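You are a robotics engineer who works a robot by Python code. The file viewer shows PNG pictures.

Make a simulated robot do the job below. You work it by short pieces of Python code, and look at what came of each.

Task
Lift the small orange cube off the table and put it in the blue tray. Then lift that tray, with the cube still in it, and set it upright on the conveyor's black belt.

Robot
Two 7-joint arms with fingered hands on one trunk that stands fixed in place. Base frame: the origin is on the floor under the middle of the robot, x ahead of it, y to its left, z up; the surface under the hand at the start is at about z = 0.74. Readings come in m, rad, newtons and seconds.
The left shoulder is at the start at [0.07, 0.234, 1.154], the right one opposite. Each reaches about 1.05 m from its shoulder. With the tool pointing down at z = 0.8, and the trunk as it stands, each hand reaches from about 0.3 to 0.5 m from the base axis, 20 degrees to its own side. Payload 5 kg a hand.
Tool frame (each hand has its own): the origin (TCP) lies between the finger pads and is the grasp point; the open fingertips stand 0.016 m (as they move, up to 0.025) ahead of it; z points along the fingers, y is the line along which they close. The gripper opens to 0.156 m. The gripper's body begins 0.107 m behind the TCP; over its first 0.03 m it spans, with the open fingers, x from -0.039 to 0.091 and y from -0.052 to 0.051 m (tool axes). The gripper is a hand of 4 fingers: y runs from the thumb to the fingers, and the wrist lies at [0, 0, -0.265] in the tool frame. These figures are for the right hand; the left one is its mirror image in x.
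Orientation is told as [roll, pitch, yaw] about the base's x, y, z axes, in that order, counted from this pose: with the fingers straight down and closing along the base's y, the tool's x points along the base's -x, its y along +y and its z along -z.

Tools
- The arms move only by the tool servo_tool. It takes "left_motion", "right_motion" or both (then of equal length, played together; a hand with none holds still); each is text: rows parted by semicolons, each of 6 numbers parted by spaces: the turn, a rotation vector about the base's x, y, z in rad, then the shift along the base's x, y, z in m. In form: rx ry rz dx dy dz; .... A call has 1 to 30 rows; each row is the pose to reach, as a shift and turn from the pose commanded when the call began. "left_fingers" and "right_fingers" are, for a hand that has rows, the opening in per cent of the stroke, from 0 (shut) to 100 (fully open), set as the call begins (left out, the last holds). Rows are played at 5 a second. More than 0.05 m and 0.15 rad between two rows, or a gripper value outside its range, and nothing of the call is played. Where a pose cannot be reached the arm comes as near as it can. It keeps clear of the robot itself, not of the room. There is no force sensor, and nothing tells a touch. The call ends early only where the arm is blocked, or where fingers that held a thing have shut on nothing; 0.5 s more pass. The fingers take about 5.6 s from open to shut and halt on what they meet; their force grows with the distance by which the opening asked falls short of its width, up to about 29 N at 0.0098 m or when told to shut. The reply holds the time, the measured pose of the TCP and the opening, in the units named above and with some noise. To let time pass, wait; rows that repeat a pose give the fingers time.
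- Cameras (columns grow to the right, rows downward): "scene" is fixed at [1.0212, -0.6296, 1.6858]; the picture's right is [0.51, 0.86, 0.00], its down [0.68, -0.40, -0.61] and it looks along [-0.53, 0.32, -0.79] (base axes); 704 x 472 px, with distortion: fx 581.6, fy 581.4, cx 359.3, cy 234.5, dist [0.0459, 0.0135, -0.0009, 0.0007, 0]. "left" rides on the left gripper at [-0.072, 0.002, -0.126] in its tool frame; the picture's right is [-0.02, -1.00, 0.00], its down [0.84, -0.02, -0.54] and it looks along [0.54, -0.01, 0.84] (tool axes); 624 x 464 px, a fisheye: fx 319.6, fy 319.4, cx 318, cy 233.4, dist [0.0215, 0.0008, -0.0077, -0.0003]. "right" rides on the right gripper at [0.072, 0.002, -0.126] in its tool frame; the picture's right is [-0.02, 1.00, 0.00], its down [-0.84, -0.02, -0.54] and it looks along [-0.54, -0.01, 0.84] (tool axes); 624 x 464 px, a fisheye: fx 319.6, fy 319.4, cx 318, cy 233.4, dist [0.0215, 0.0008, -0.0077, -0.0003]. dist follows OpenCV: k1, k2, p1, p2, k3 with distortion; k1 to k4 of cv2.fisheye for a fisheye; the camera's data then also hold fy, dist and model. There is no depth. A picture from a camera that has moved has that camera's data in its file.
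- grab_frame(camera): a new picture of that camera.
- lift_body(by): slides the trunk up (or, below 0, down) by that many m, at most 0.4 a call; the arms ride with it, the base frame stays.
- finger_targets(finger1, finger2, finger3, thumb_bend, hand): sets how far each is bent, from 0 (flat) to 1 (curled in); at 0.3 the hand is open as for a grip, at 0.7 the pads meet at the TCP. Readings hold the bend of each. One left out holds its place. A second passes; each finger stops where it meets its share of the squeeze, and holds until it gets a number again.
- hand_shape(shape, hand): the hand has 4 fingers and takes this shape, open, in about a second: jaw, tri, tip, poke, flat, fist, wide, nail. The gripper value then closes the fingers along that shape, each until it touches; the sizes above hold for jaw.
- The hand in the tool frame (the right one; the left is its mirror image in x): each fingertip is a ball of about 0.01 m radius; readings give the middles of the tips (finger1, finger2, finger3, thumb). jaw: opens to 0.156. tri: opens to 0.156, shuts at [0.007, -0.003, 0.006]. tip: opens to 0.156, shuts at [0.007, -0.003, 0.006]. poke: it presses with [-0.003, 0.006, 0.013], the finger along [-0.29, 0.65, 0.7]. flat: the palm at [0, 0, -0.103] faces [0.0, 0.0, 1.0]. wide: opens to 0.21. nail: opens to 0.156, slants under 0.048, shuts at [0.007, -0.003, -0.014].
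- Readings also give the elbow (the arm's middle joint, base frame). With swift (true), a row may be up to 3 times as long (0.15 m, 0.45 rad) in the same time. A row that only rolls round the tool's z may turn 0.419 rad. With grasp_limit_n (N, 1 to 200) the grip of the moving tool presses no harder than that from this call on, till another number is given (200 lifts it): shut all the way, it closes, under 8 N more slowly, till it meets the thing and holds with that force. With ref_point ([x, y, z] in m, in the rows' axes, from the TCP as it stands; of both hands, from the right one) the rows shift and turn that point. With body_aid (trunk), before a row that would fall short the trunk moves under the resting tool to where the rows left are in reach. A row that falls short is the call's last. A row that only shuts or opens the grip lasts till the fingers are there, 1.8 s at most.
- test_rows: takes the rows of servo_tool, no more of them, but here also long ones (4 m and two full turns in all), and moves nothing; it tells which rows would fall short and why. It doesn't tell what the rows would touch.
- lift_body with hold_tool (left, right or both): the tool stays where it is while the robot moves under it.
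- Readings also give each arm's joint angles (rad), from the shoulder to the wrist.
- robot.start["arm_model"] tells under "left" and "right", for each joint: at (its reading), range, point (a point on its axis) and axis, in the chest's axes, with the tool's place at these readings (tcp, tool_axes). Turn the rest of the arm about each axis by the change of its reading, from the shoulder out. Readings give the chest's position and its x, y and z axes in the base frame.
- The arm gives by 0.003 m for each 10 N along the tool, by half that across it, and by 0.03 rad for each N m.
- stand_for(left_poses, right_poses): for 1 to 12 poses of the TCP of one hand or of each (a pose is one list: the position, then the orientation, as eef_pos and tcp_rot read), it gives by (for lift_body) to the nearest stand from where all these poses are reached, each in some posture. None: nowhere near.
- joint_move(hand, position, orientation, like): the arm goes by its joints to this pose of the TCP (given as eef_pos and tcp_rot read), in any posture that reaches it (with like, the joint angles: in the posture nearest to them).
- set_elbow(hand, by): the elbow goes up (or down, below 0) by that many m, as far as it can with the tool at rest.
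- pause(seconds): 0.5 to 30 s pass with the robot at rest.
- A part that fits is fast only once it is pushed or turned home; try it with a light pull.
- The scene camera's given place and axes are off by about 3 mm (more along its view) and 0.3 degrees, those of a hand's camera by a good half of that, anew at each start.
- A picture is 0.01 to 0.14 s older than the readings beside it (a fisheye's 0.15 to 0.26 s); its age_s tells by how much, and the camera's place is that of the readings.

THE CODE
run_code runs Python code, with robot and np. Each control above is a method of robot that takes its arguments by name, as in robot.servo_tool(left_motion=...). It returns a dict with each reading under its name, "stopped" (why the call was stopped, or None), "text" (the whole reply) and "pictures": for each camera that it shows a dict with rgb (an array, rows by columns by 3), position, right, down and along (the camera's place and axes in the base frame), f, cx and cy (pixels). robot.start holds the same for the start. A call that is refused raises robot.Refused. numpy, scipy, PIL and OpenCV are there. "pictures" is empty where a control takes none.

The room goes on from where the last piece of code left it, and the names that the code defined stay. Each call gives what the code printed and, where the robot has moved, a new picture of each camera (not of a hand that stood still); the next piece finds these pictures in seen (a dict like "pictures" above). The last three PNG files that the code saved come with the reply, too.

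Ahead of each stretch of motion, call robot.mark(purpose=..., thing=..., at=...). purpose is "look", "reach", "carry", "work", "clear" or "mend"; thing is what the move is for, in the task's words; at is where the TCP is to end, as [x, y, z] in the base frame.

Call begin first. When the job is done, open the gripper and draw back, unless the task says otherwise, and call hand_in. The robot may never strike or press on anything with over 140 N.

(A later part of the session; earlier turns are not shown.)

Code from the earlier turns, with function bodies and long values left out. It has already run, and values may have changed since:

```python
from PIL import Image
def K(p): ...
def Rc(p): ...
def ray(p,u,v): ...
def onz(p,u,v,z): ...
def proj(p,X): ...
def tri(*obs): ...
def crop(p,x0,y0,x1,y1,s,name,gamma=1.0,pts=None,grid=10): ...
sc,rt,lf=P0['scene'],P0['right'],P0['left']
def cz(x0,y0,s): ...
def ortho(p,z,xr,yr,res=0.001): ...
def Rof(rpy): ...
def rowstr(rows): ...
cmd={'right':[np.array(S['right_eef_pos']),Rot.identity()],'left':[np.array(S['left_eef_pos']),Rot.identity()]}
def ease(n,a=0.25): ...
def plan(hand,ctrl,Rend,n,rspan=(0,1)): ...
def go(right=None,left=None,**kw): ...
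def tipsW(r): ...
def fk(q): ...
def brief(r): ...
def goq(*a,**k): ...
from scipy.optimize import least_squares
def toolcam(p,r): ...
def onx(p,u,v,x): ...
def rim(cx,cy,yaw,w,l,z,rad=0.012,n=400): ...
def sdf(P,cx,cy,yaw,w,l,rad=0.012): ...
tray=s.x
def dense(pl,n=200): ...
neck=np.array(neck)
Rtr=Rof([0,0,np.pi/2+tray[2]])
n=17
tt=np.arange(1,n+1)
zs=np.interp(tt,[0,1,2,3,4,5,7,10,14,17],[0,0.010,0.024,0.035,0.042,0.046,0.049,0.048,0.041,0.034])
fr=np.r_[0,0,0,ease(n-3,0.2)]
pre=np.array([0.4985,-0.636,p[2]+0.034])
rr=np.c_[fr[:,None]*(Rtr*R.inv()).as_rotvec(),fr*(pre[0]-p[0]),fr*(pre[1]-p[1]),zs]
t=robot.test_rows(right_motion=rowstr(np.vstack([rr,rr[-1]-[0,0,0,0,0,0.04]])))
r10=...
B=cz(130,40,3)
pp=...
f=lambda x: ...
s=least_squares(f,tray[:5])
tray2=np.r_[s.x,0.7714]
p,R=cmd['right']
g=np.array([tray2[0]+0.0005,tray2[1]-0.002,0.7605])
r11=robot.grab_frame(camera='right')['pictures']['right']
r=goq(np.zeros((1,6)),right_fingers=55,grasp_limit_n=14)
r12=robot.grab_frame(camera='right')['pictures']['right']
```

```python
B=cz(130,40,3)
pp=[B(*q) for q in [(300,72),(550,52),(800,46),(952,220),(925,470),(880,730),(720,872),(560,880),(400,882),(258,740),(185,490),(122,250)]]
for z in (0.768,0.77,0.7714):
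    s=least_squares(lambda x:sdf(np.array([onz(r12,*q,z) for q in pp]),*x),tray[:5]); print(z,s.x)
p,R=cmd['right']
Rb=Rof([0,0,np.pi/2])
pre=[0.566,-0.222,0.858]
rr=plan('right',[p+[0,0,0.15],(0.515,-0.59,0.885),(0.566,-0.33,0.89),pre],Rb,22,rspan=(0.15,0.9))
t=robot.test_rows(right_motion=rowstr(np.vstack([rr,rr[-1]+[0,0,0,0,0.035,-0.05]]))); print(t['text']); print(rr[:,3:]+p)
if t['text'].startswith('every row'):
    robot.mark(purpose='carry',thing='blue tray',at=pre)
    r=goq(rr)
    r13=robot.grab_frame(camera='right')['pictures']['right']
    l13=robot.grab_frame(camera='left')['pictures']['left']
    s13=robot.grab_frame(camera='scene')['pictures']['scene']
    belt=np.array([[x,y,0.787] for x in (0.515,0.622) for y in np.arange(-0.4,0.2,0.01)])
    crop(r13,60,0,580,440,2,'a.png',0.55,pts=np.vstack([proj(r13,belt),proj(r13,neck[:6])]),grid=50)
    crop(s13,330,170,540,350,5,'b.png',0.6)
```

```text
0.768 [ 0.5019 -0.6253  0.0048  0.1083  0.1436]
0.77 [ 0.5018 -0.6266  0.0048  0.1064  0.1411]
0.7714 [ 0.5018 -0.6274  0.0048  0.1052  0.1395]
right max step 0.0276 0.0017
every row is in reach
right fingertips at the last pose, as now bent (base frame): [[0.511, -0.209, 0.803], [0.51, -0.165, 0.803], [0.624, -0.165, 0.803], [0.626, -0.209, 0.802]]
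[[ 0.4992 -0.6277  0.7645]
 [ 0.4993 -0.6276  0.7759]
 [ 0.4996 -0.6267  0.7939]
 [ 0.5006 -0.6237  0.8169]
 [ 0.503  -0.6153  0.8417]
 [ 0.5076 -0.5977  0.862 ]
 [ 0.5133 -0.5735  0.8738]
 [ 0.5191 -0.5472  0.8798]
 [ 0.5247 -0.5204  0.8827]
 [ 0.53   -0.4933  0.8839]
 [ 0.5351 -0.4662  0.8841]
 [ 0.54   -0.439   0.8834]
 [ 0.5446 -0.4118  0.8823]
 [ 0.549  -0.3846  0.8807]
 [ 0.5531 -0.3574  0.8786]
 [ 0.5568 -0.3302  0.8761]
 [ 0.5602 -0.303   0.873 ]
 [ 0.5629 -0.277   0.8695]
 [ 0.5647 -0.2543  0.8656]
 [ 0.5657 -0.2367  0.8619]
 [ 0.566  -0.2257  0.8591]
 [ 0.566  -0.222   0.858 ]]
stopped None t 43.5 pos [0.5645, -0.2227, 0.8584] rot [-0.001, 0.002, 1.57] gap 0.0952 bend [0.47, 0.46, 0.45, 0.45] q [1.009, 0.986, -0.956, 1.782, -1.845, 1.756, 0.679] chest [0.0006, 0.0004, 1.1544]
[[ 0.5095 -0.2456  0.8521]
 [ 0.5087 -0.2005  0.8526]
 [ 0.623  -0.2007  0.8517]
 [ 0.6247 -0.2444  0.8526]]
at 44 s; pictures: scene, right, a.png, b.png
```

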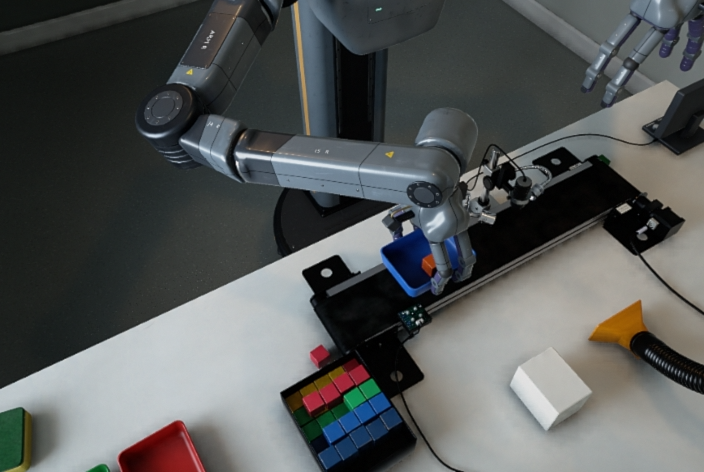

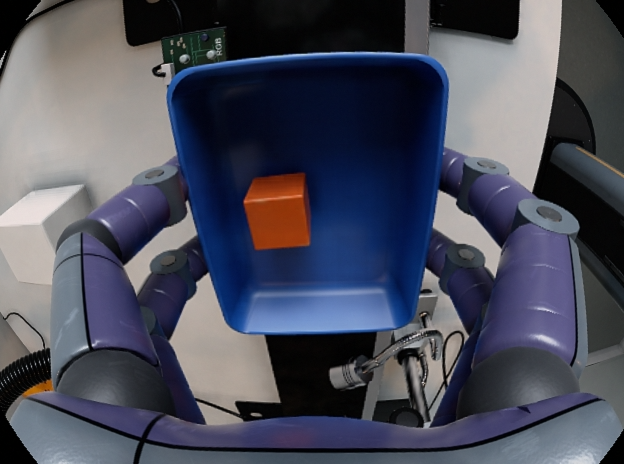

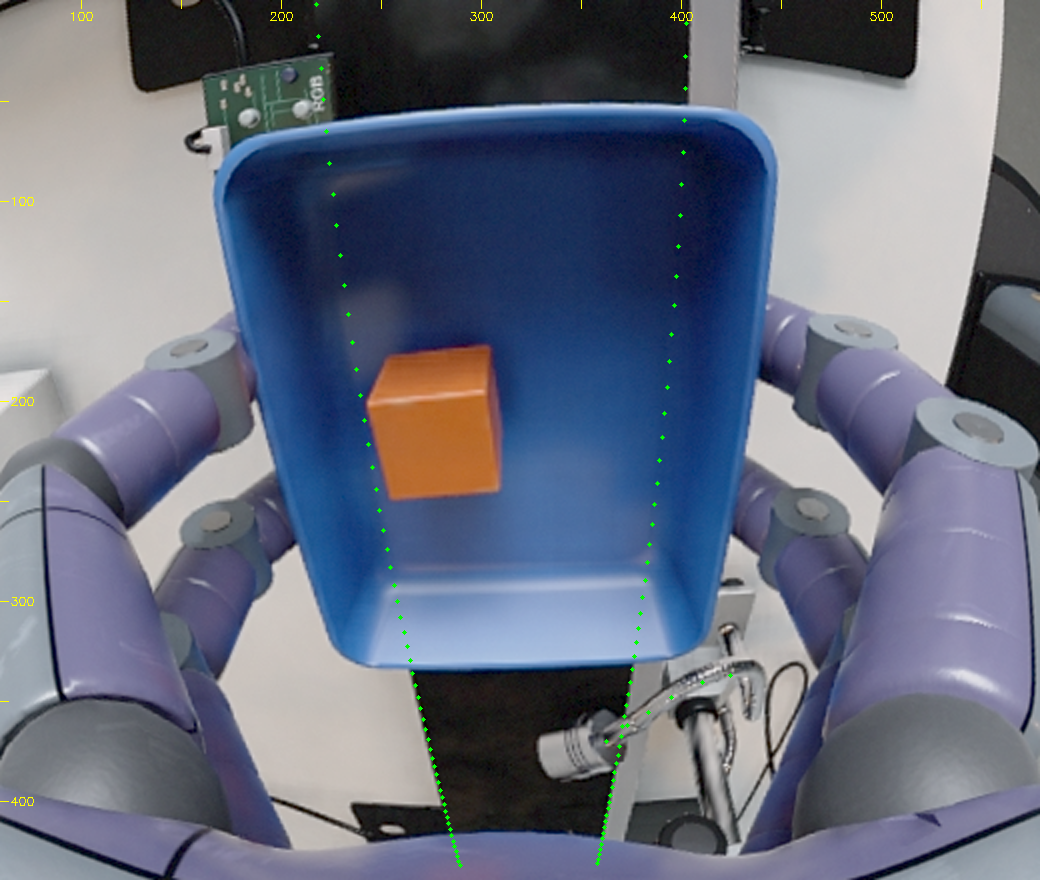

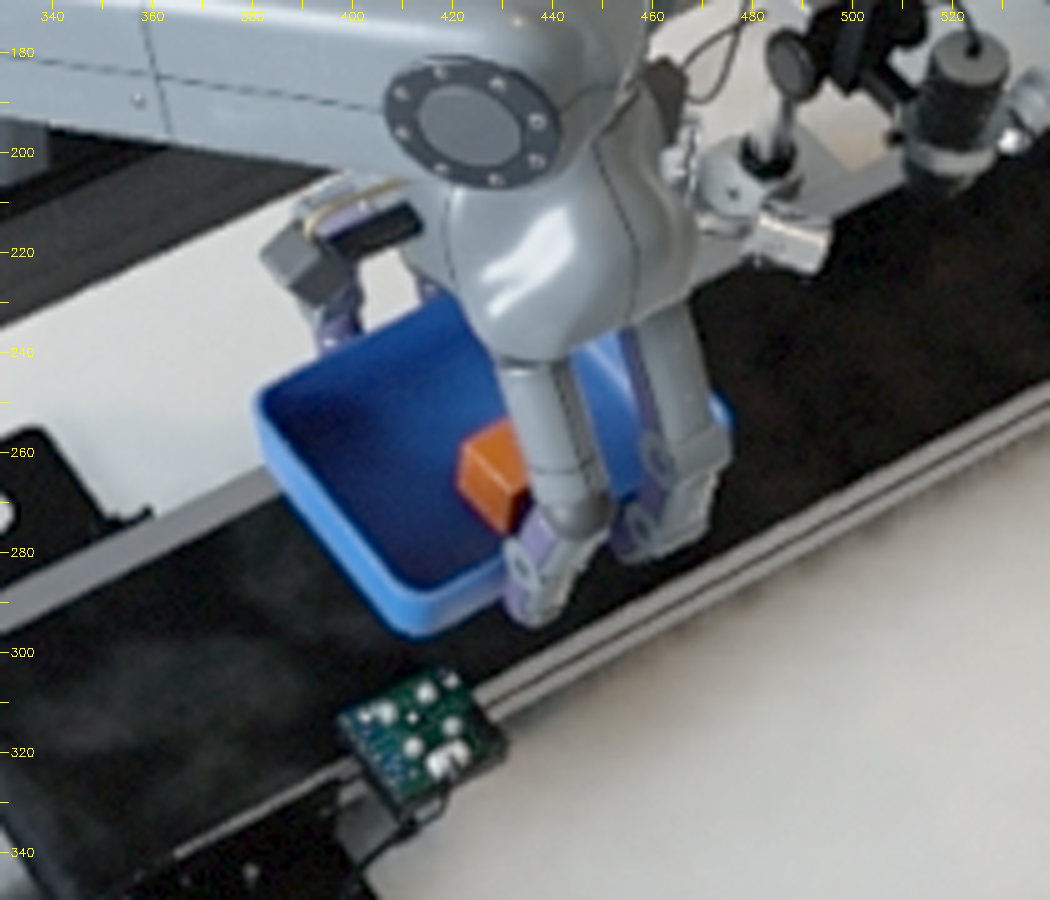

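```python
p,R=cmd['right']
g=np.array([0.5675,-0.185,0.808])
rr=plan('right',[(0.5675,-0.192,0.855),(0.5675,-0.185,0.842),g],Rof([0,0,1.541]),11,rspan=(0,0.6))
pcb=np.array([[x,y,z] for x in np.arange(0.614,0.66,0.003) for y in np.arange(-0.31,-0.2635,0.003) for z in (0.79,0.8,0.811)])
nk=np.vstack([np.linspace(neck[i],neck[i+1],8) for i in range(6)])
def clear(P,c):
    dxy=sdf(P,c[0]+0.0005,c[1]-0.0005,0,0.105,0.14); dz=np.maximum(c[2]-0.0216-P[:,2],P[:,2]-c[2]-0.0105)
    return np.hypot(np.maximum(dxy,0),np.maximum(dz,0)).min()
cl=np.array([[clear(pcb,p+w[3:]),clear(nk,p+w[3:])-0.003] for w in rr]); print(np.c_[rr[:,3:]+p,cl])
if cl.min()>0.006:
    robot.mark(purpose='carry',thing='blue tray',at=g.tolist())
    r=goq(rr); print(r['right_fingertips'])
    r14=robot.grab_frame(camera='right')['pictures']['right']
    l14=robot.grab_frame(camera='left')['pictures']['left']
    s14=robot.grab_frame(camera='scene')['pictures']['scene']
    crop(r14,60,0,580,440,2,'a.png',0.55,pts=np.vstack([proj(r14,belt),proj(r14,neck[:6])]),grid=50)
    crop(s14,330,170,540,350,5,'b.png',0.6)
    crop(l14,470,50,624,200,7,'c.png',0.6)
```

```text
right max step 0.008 0.0055
[[ 0.5661 -0.2198  0.8578  0.0252  0.0332]
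 [ 0.5664 -0.2139  0.8568  0.0242  0.0282]
 [ 0.5667 -0.2064  0.8548  0.0222  0.0218]
 [ 0.567  -0.1993  0.8514  0.0188  0.0157]
 [ 0.5673 -0.1934  0.8461  0.0137  0.0106]
 [ 0.5674 -0.1893  0.8393  0.009   0.0073]
 [ 0.5675 -0.187   0.8317  0.0083  0.0095]
 [ 0.5675 -0.1857  0.8239  0.0095  0.0156]
 [ 0.5675 -0.1852  0.8161  0.01    0.0227]
 [ 0.5675 -0.185   0.8102  0.0102  0.0284]
 [ 0.5675 -0.185   0.808   0.0102  0.0305]]
stopped None t 46.0 pos [0.5679, -0.1858, 0.8109] rot [-0.005, -0.002, 1.541] gap 0.0951 bend [0.47, 0.46, 0.45, 0.45] q [0.969, 0.904, -1.005, 1.756, -1.915, 1.695, 0.754] chest [-0.0002, 0.0007, 1.1546]
[[ 0.5123 -0.207   0.8043]
 [ 0.5128 -0.1619  0.805 ]
 [ 0.6271 -0.1654  0.8045]
 [ 0.6275 -0.2092  0.8053]]
[[0.0229, 0.055, 0.0063], [-0.0222, 0.0558, 0.0057], [-0.0221, -0.0585, 0.0067], [0.0216, -0.0602, 0.0059]]
at 46 s; pictures: scene, right, a.png, b.png, c.png
```

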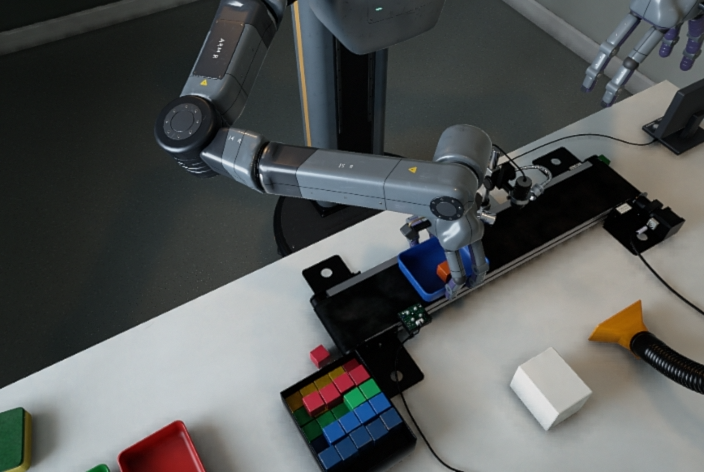

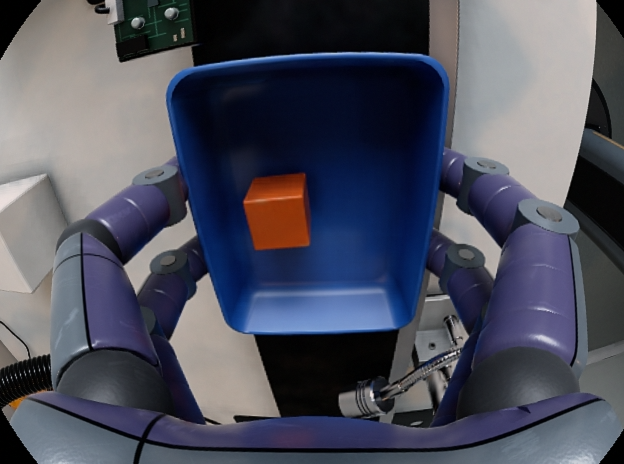

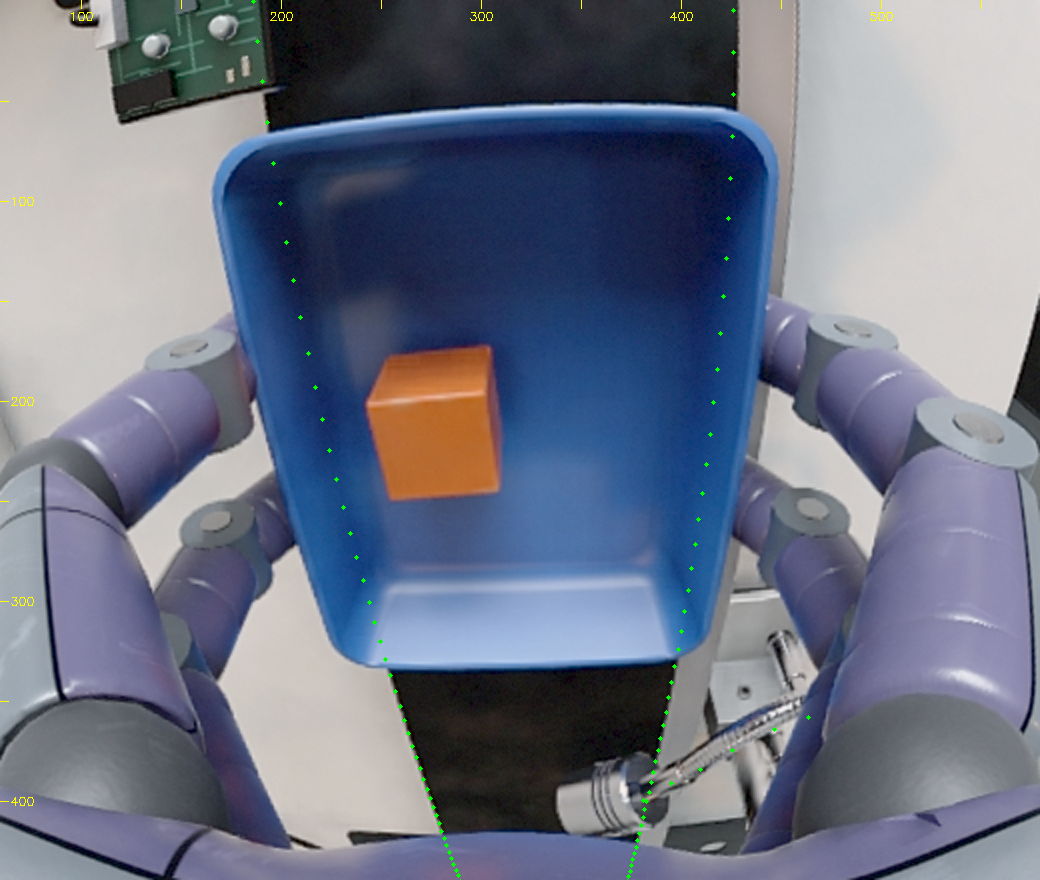

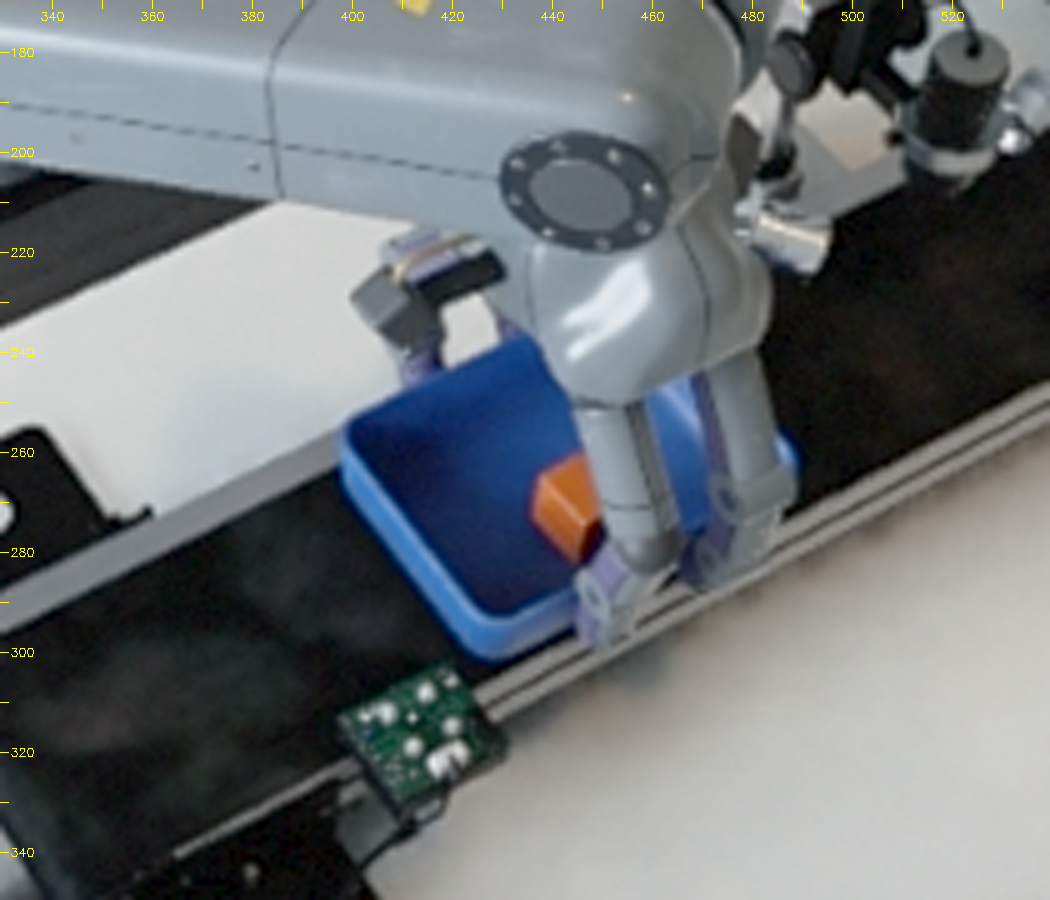

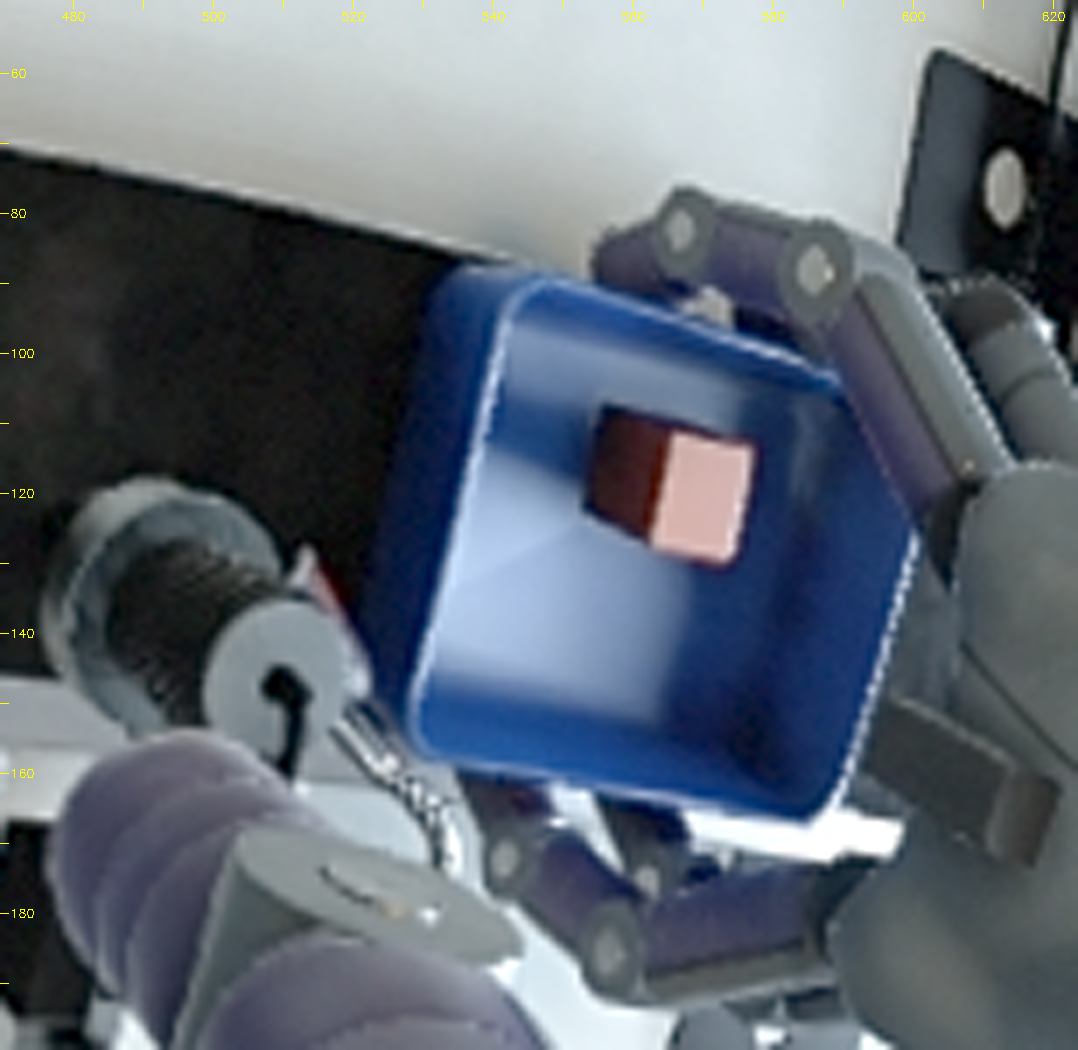

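```python
p,R=cmd['right']
end=[0.53,-0.33,0.97]
robot.mark(purpose='clear',thing='blue tray',at=end)
r=goq(np.zeros((1,6)),right_fingers=82)
r15=robot.grab_frame(camera='right')['pictures']['right']
crop(r15,60,0,580,440,2,'a.png',0.55,grid=50)
if r['right_finger_gap']>0.122:
    r=goq(plan('right',[p+[0,0,0.09],p+[0,-0.02,0.15],end],None,12))
    s16=robot.grab_frame(camera='scene')['pictures']['scene']
    crop(s16,330,170,540,350,5,'b.png',0.6)
    Image.fromarray(np.hstack([sc['rgb'],s16['rgb']])).save('c.png')
```

```text
stopped None t 47.6 pos [0.5675, -0.1867, 0.8088] rot [-0.005, -0.002, 1.541] gap 0.1265 bend [0.37, 0.37, 0.38, 0.38] q [0.965, 0.906, -1.007, 1.756, -1.916, 1.691, 0.754] chest [0.0006, 0.0005, 1.1544]
[[ 0.4933 -0.2066  0.8026]
 [ 0.4957 -0.1619  0.8015]
 [ 0.6415 -0.1668  0.8027]
 [ 0.6403 -0.2106  0.8031]]
right max step 0.0258 0.0
stopped None t 50.3 pos [0.5297, -0.3311, 0.9705] rot [-0.005, -0.004, 1.541] gap 0.1272 bend [0.37, 0.37, 0.37, 0.37] q [1.119, 1.278, -0.878, 1.847, -1.625, 1.847, 0.546] chest [0.0005, 0.0004, 1.1552]
[[ 0.4555 -0.351   0.9642]
 [ 0.4579 -0.3063  0.9632]
 [ 0.6037 -0.3112  0.9645]
 [ 0.6022 -0.3557  0.9645]]
at 50 s; pictures: scene, right, a.png, b.png, c.png
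```

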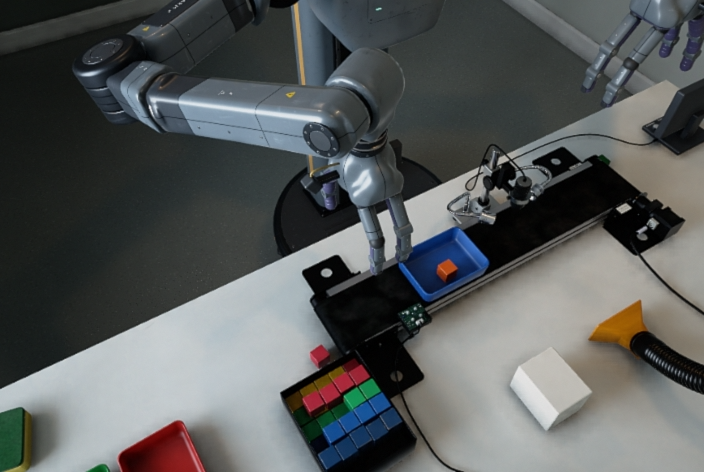

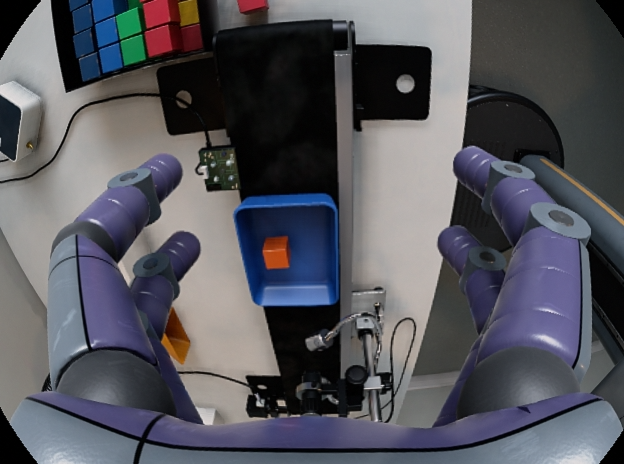

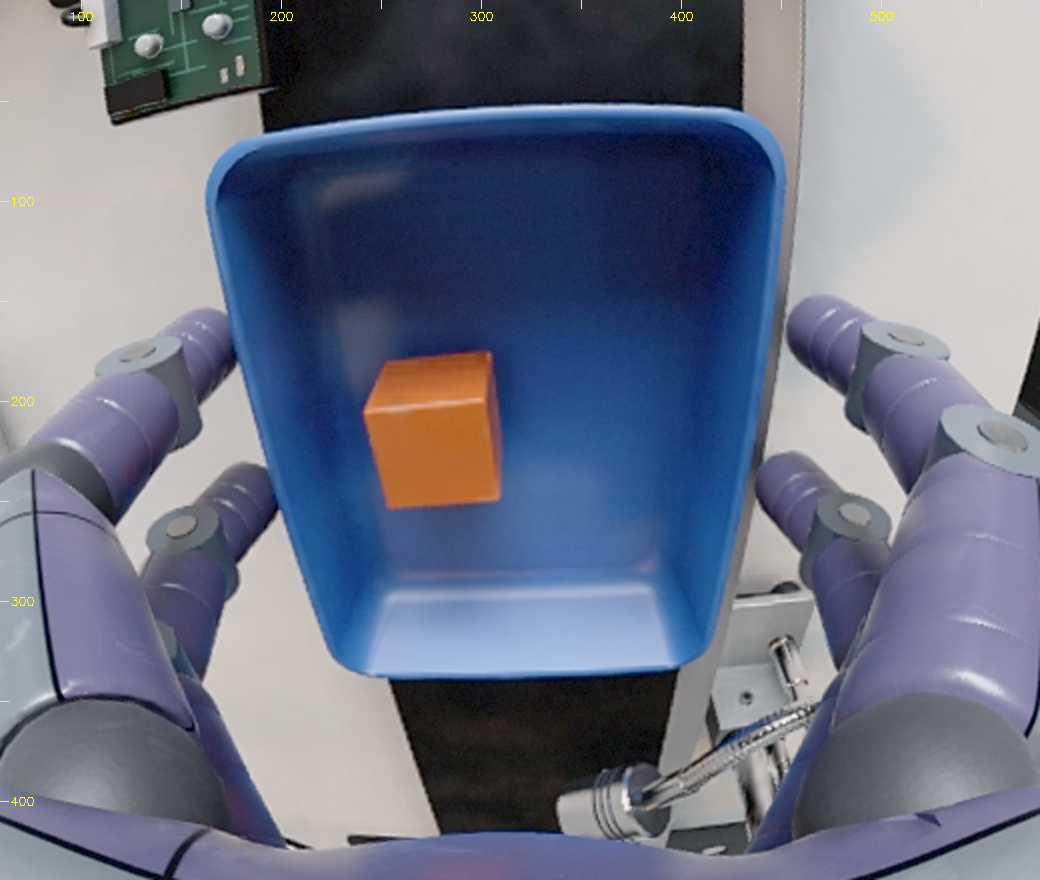

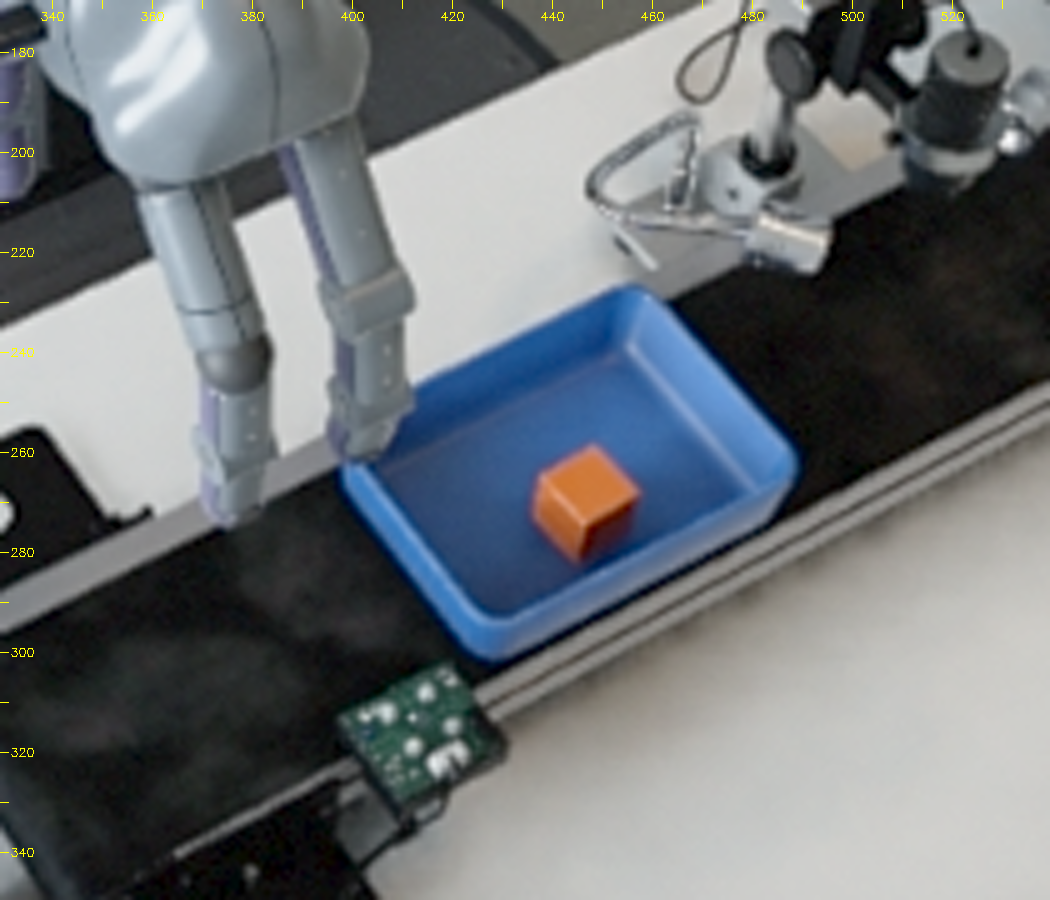

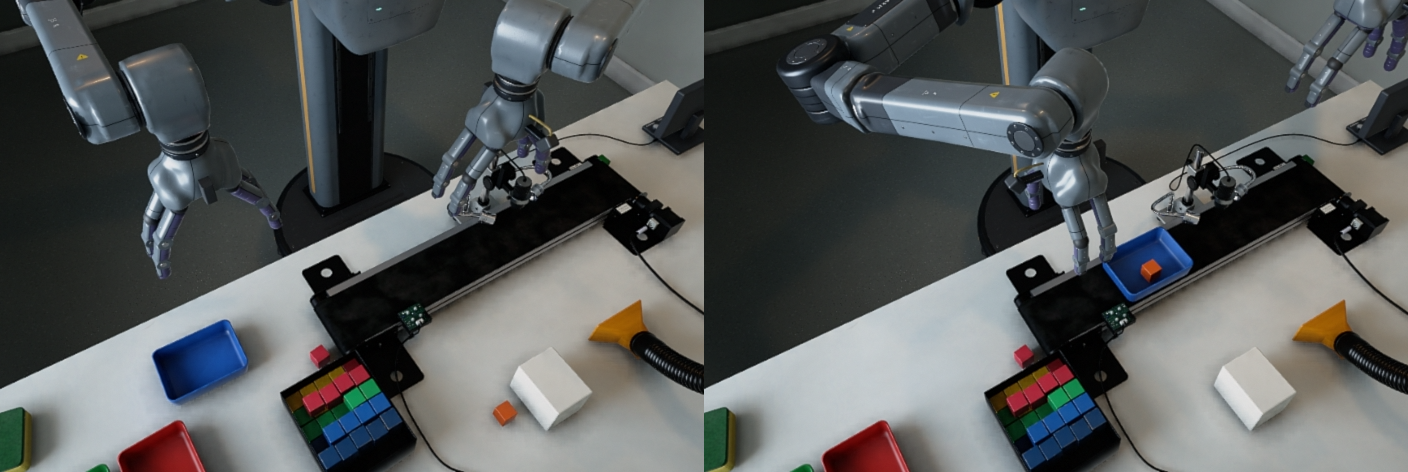

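Request:
hand_in()

```text
Handed in.
```

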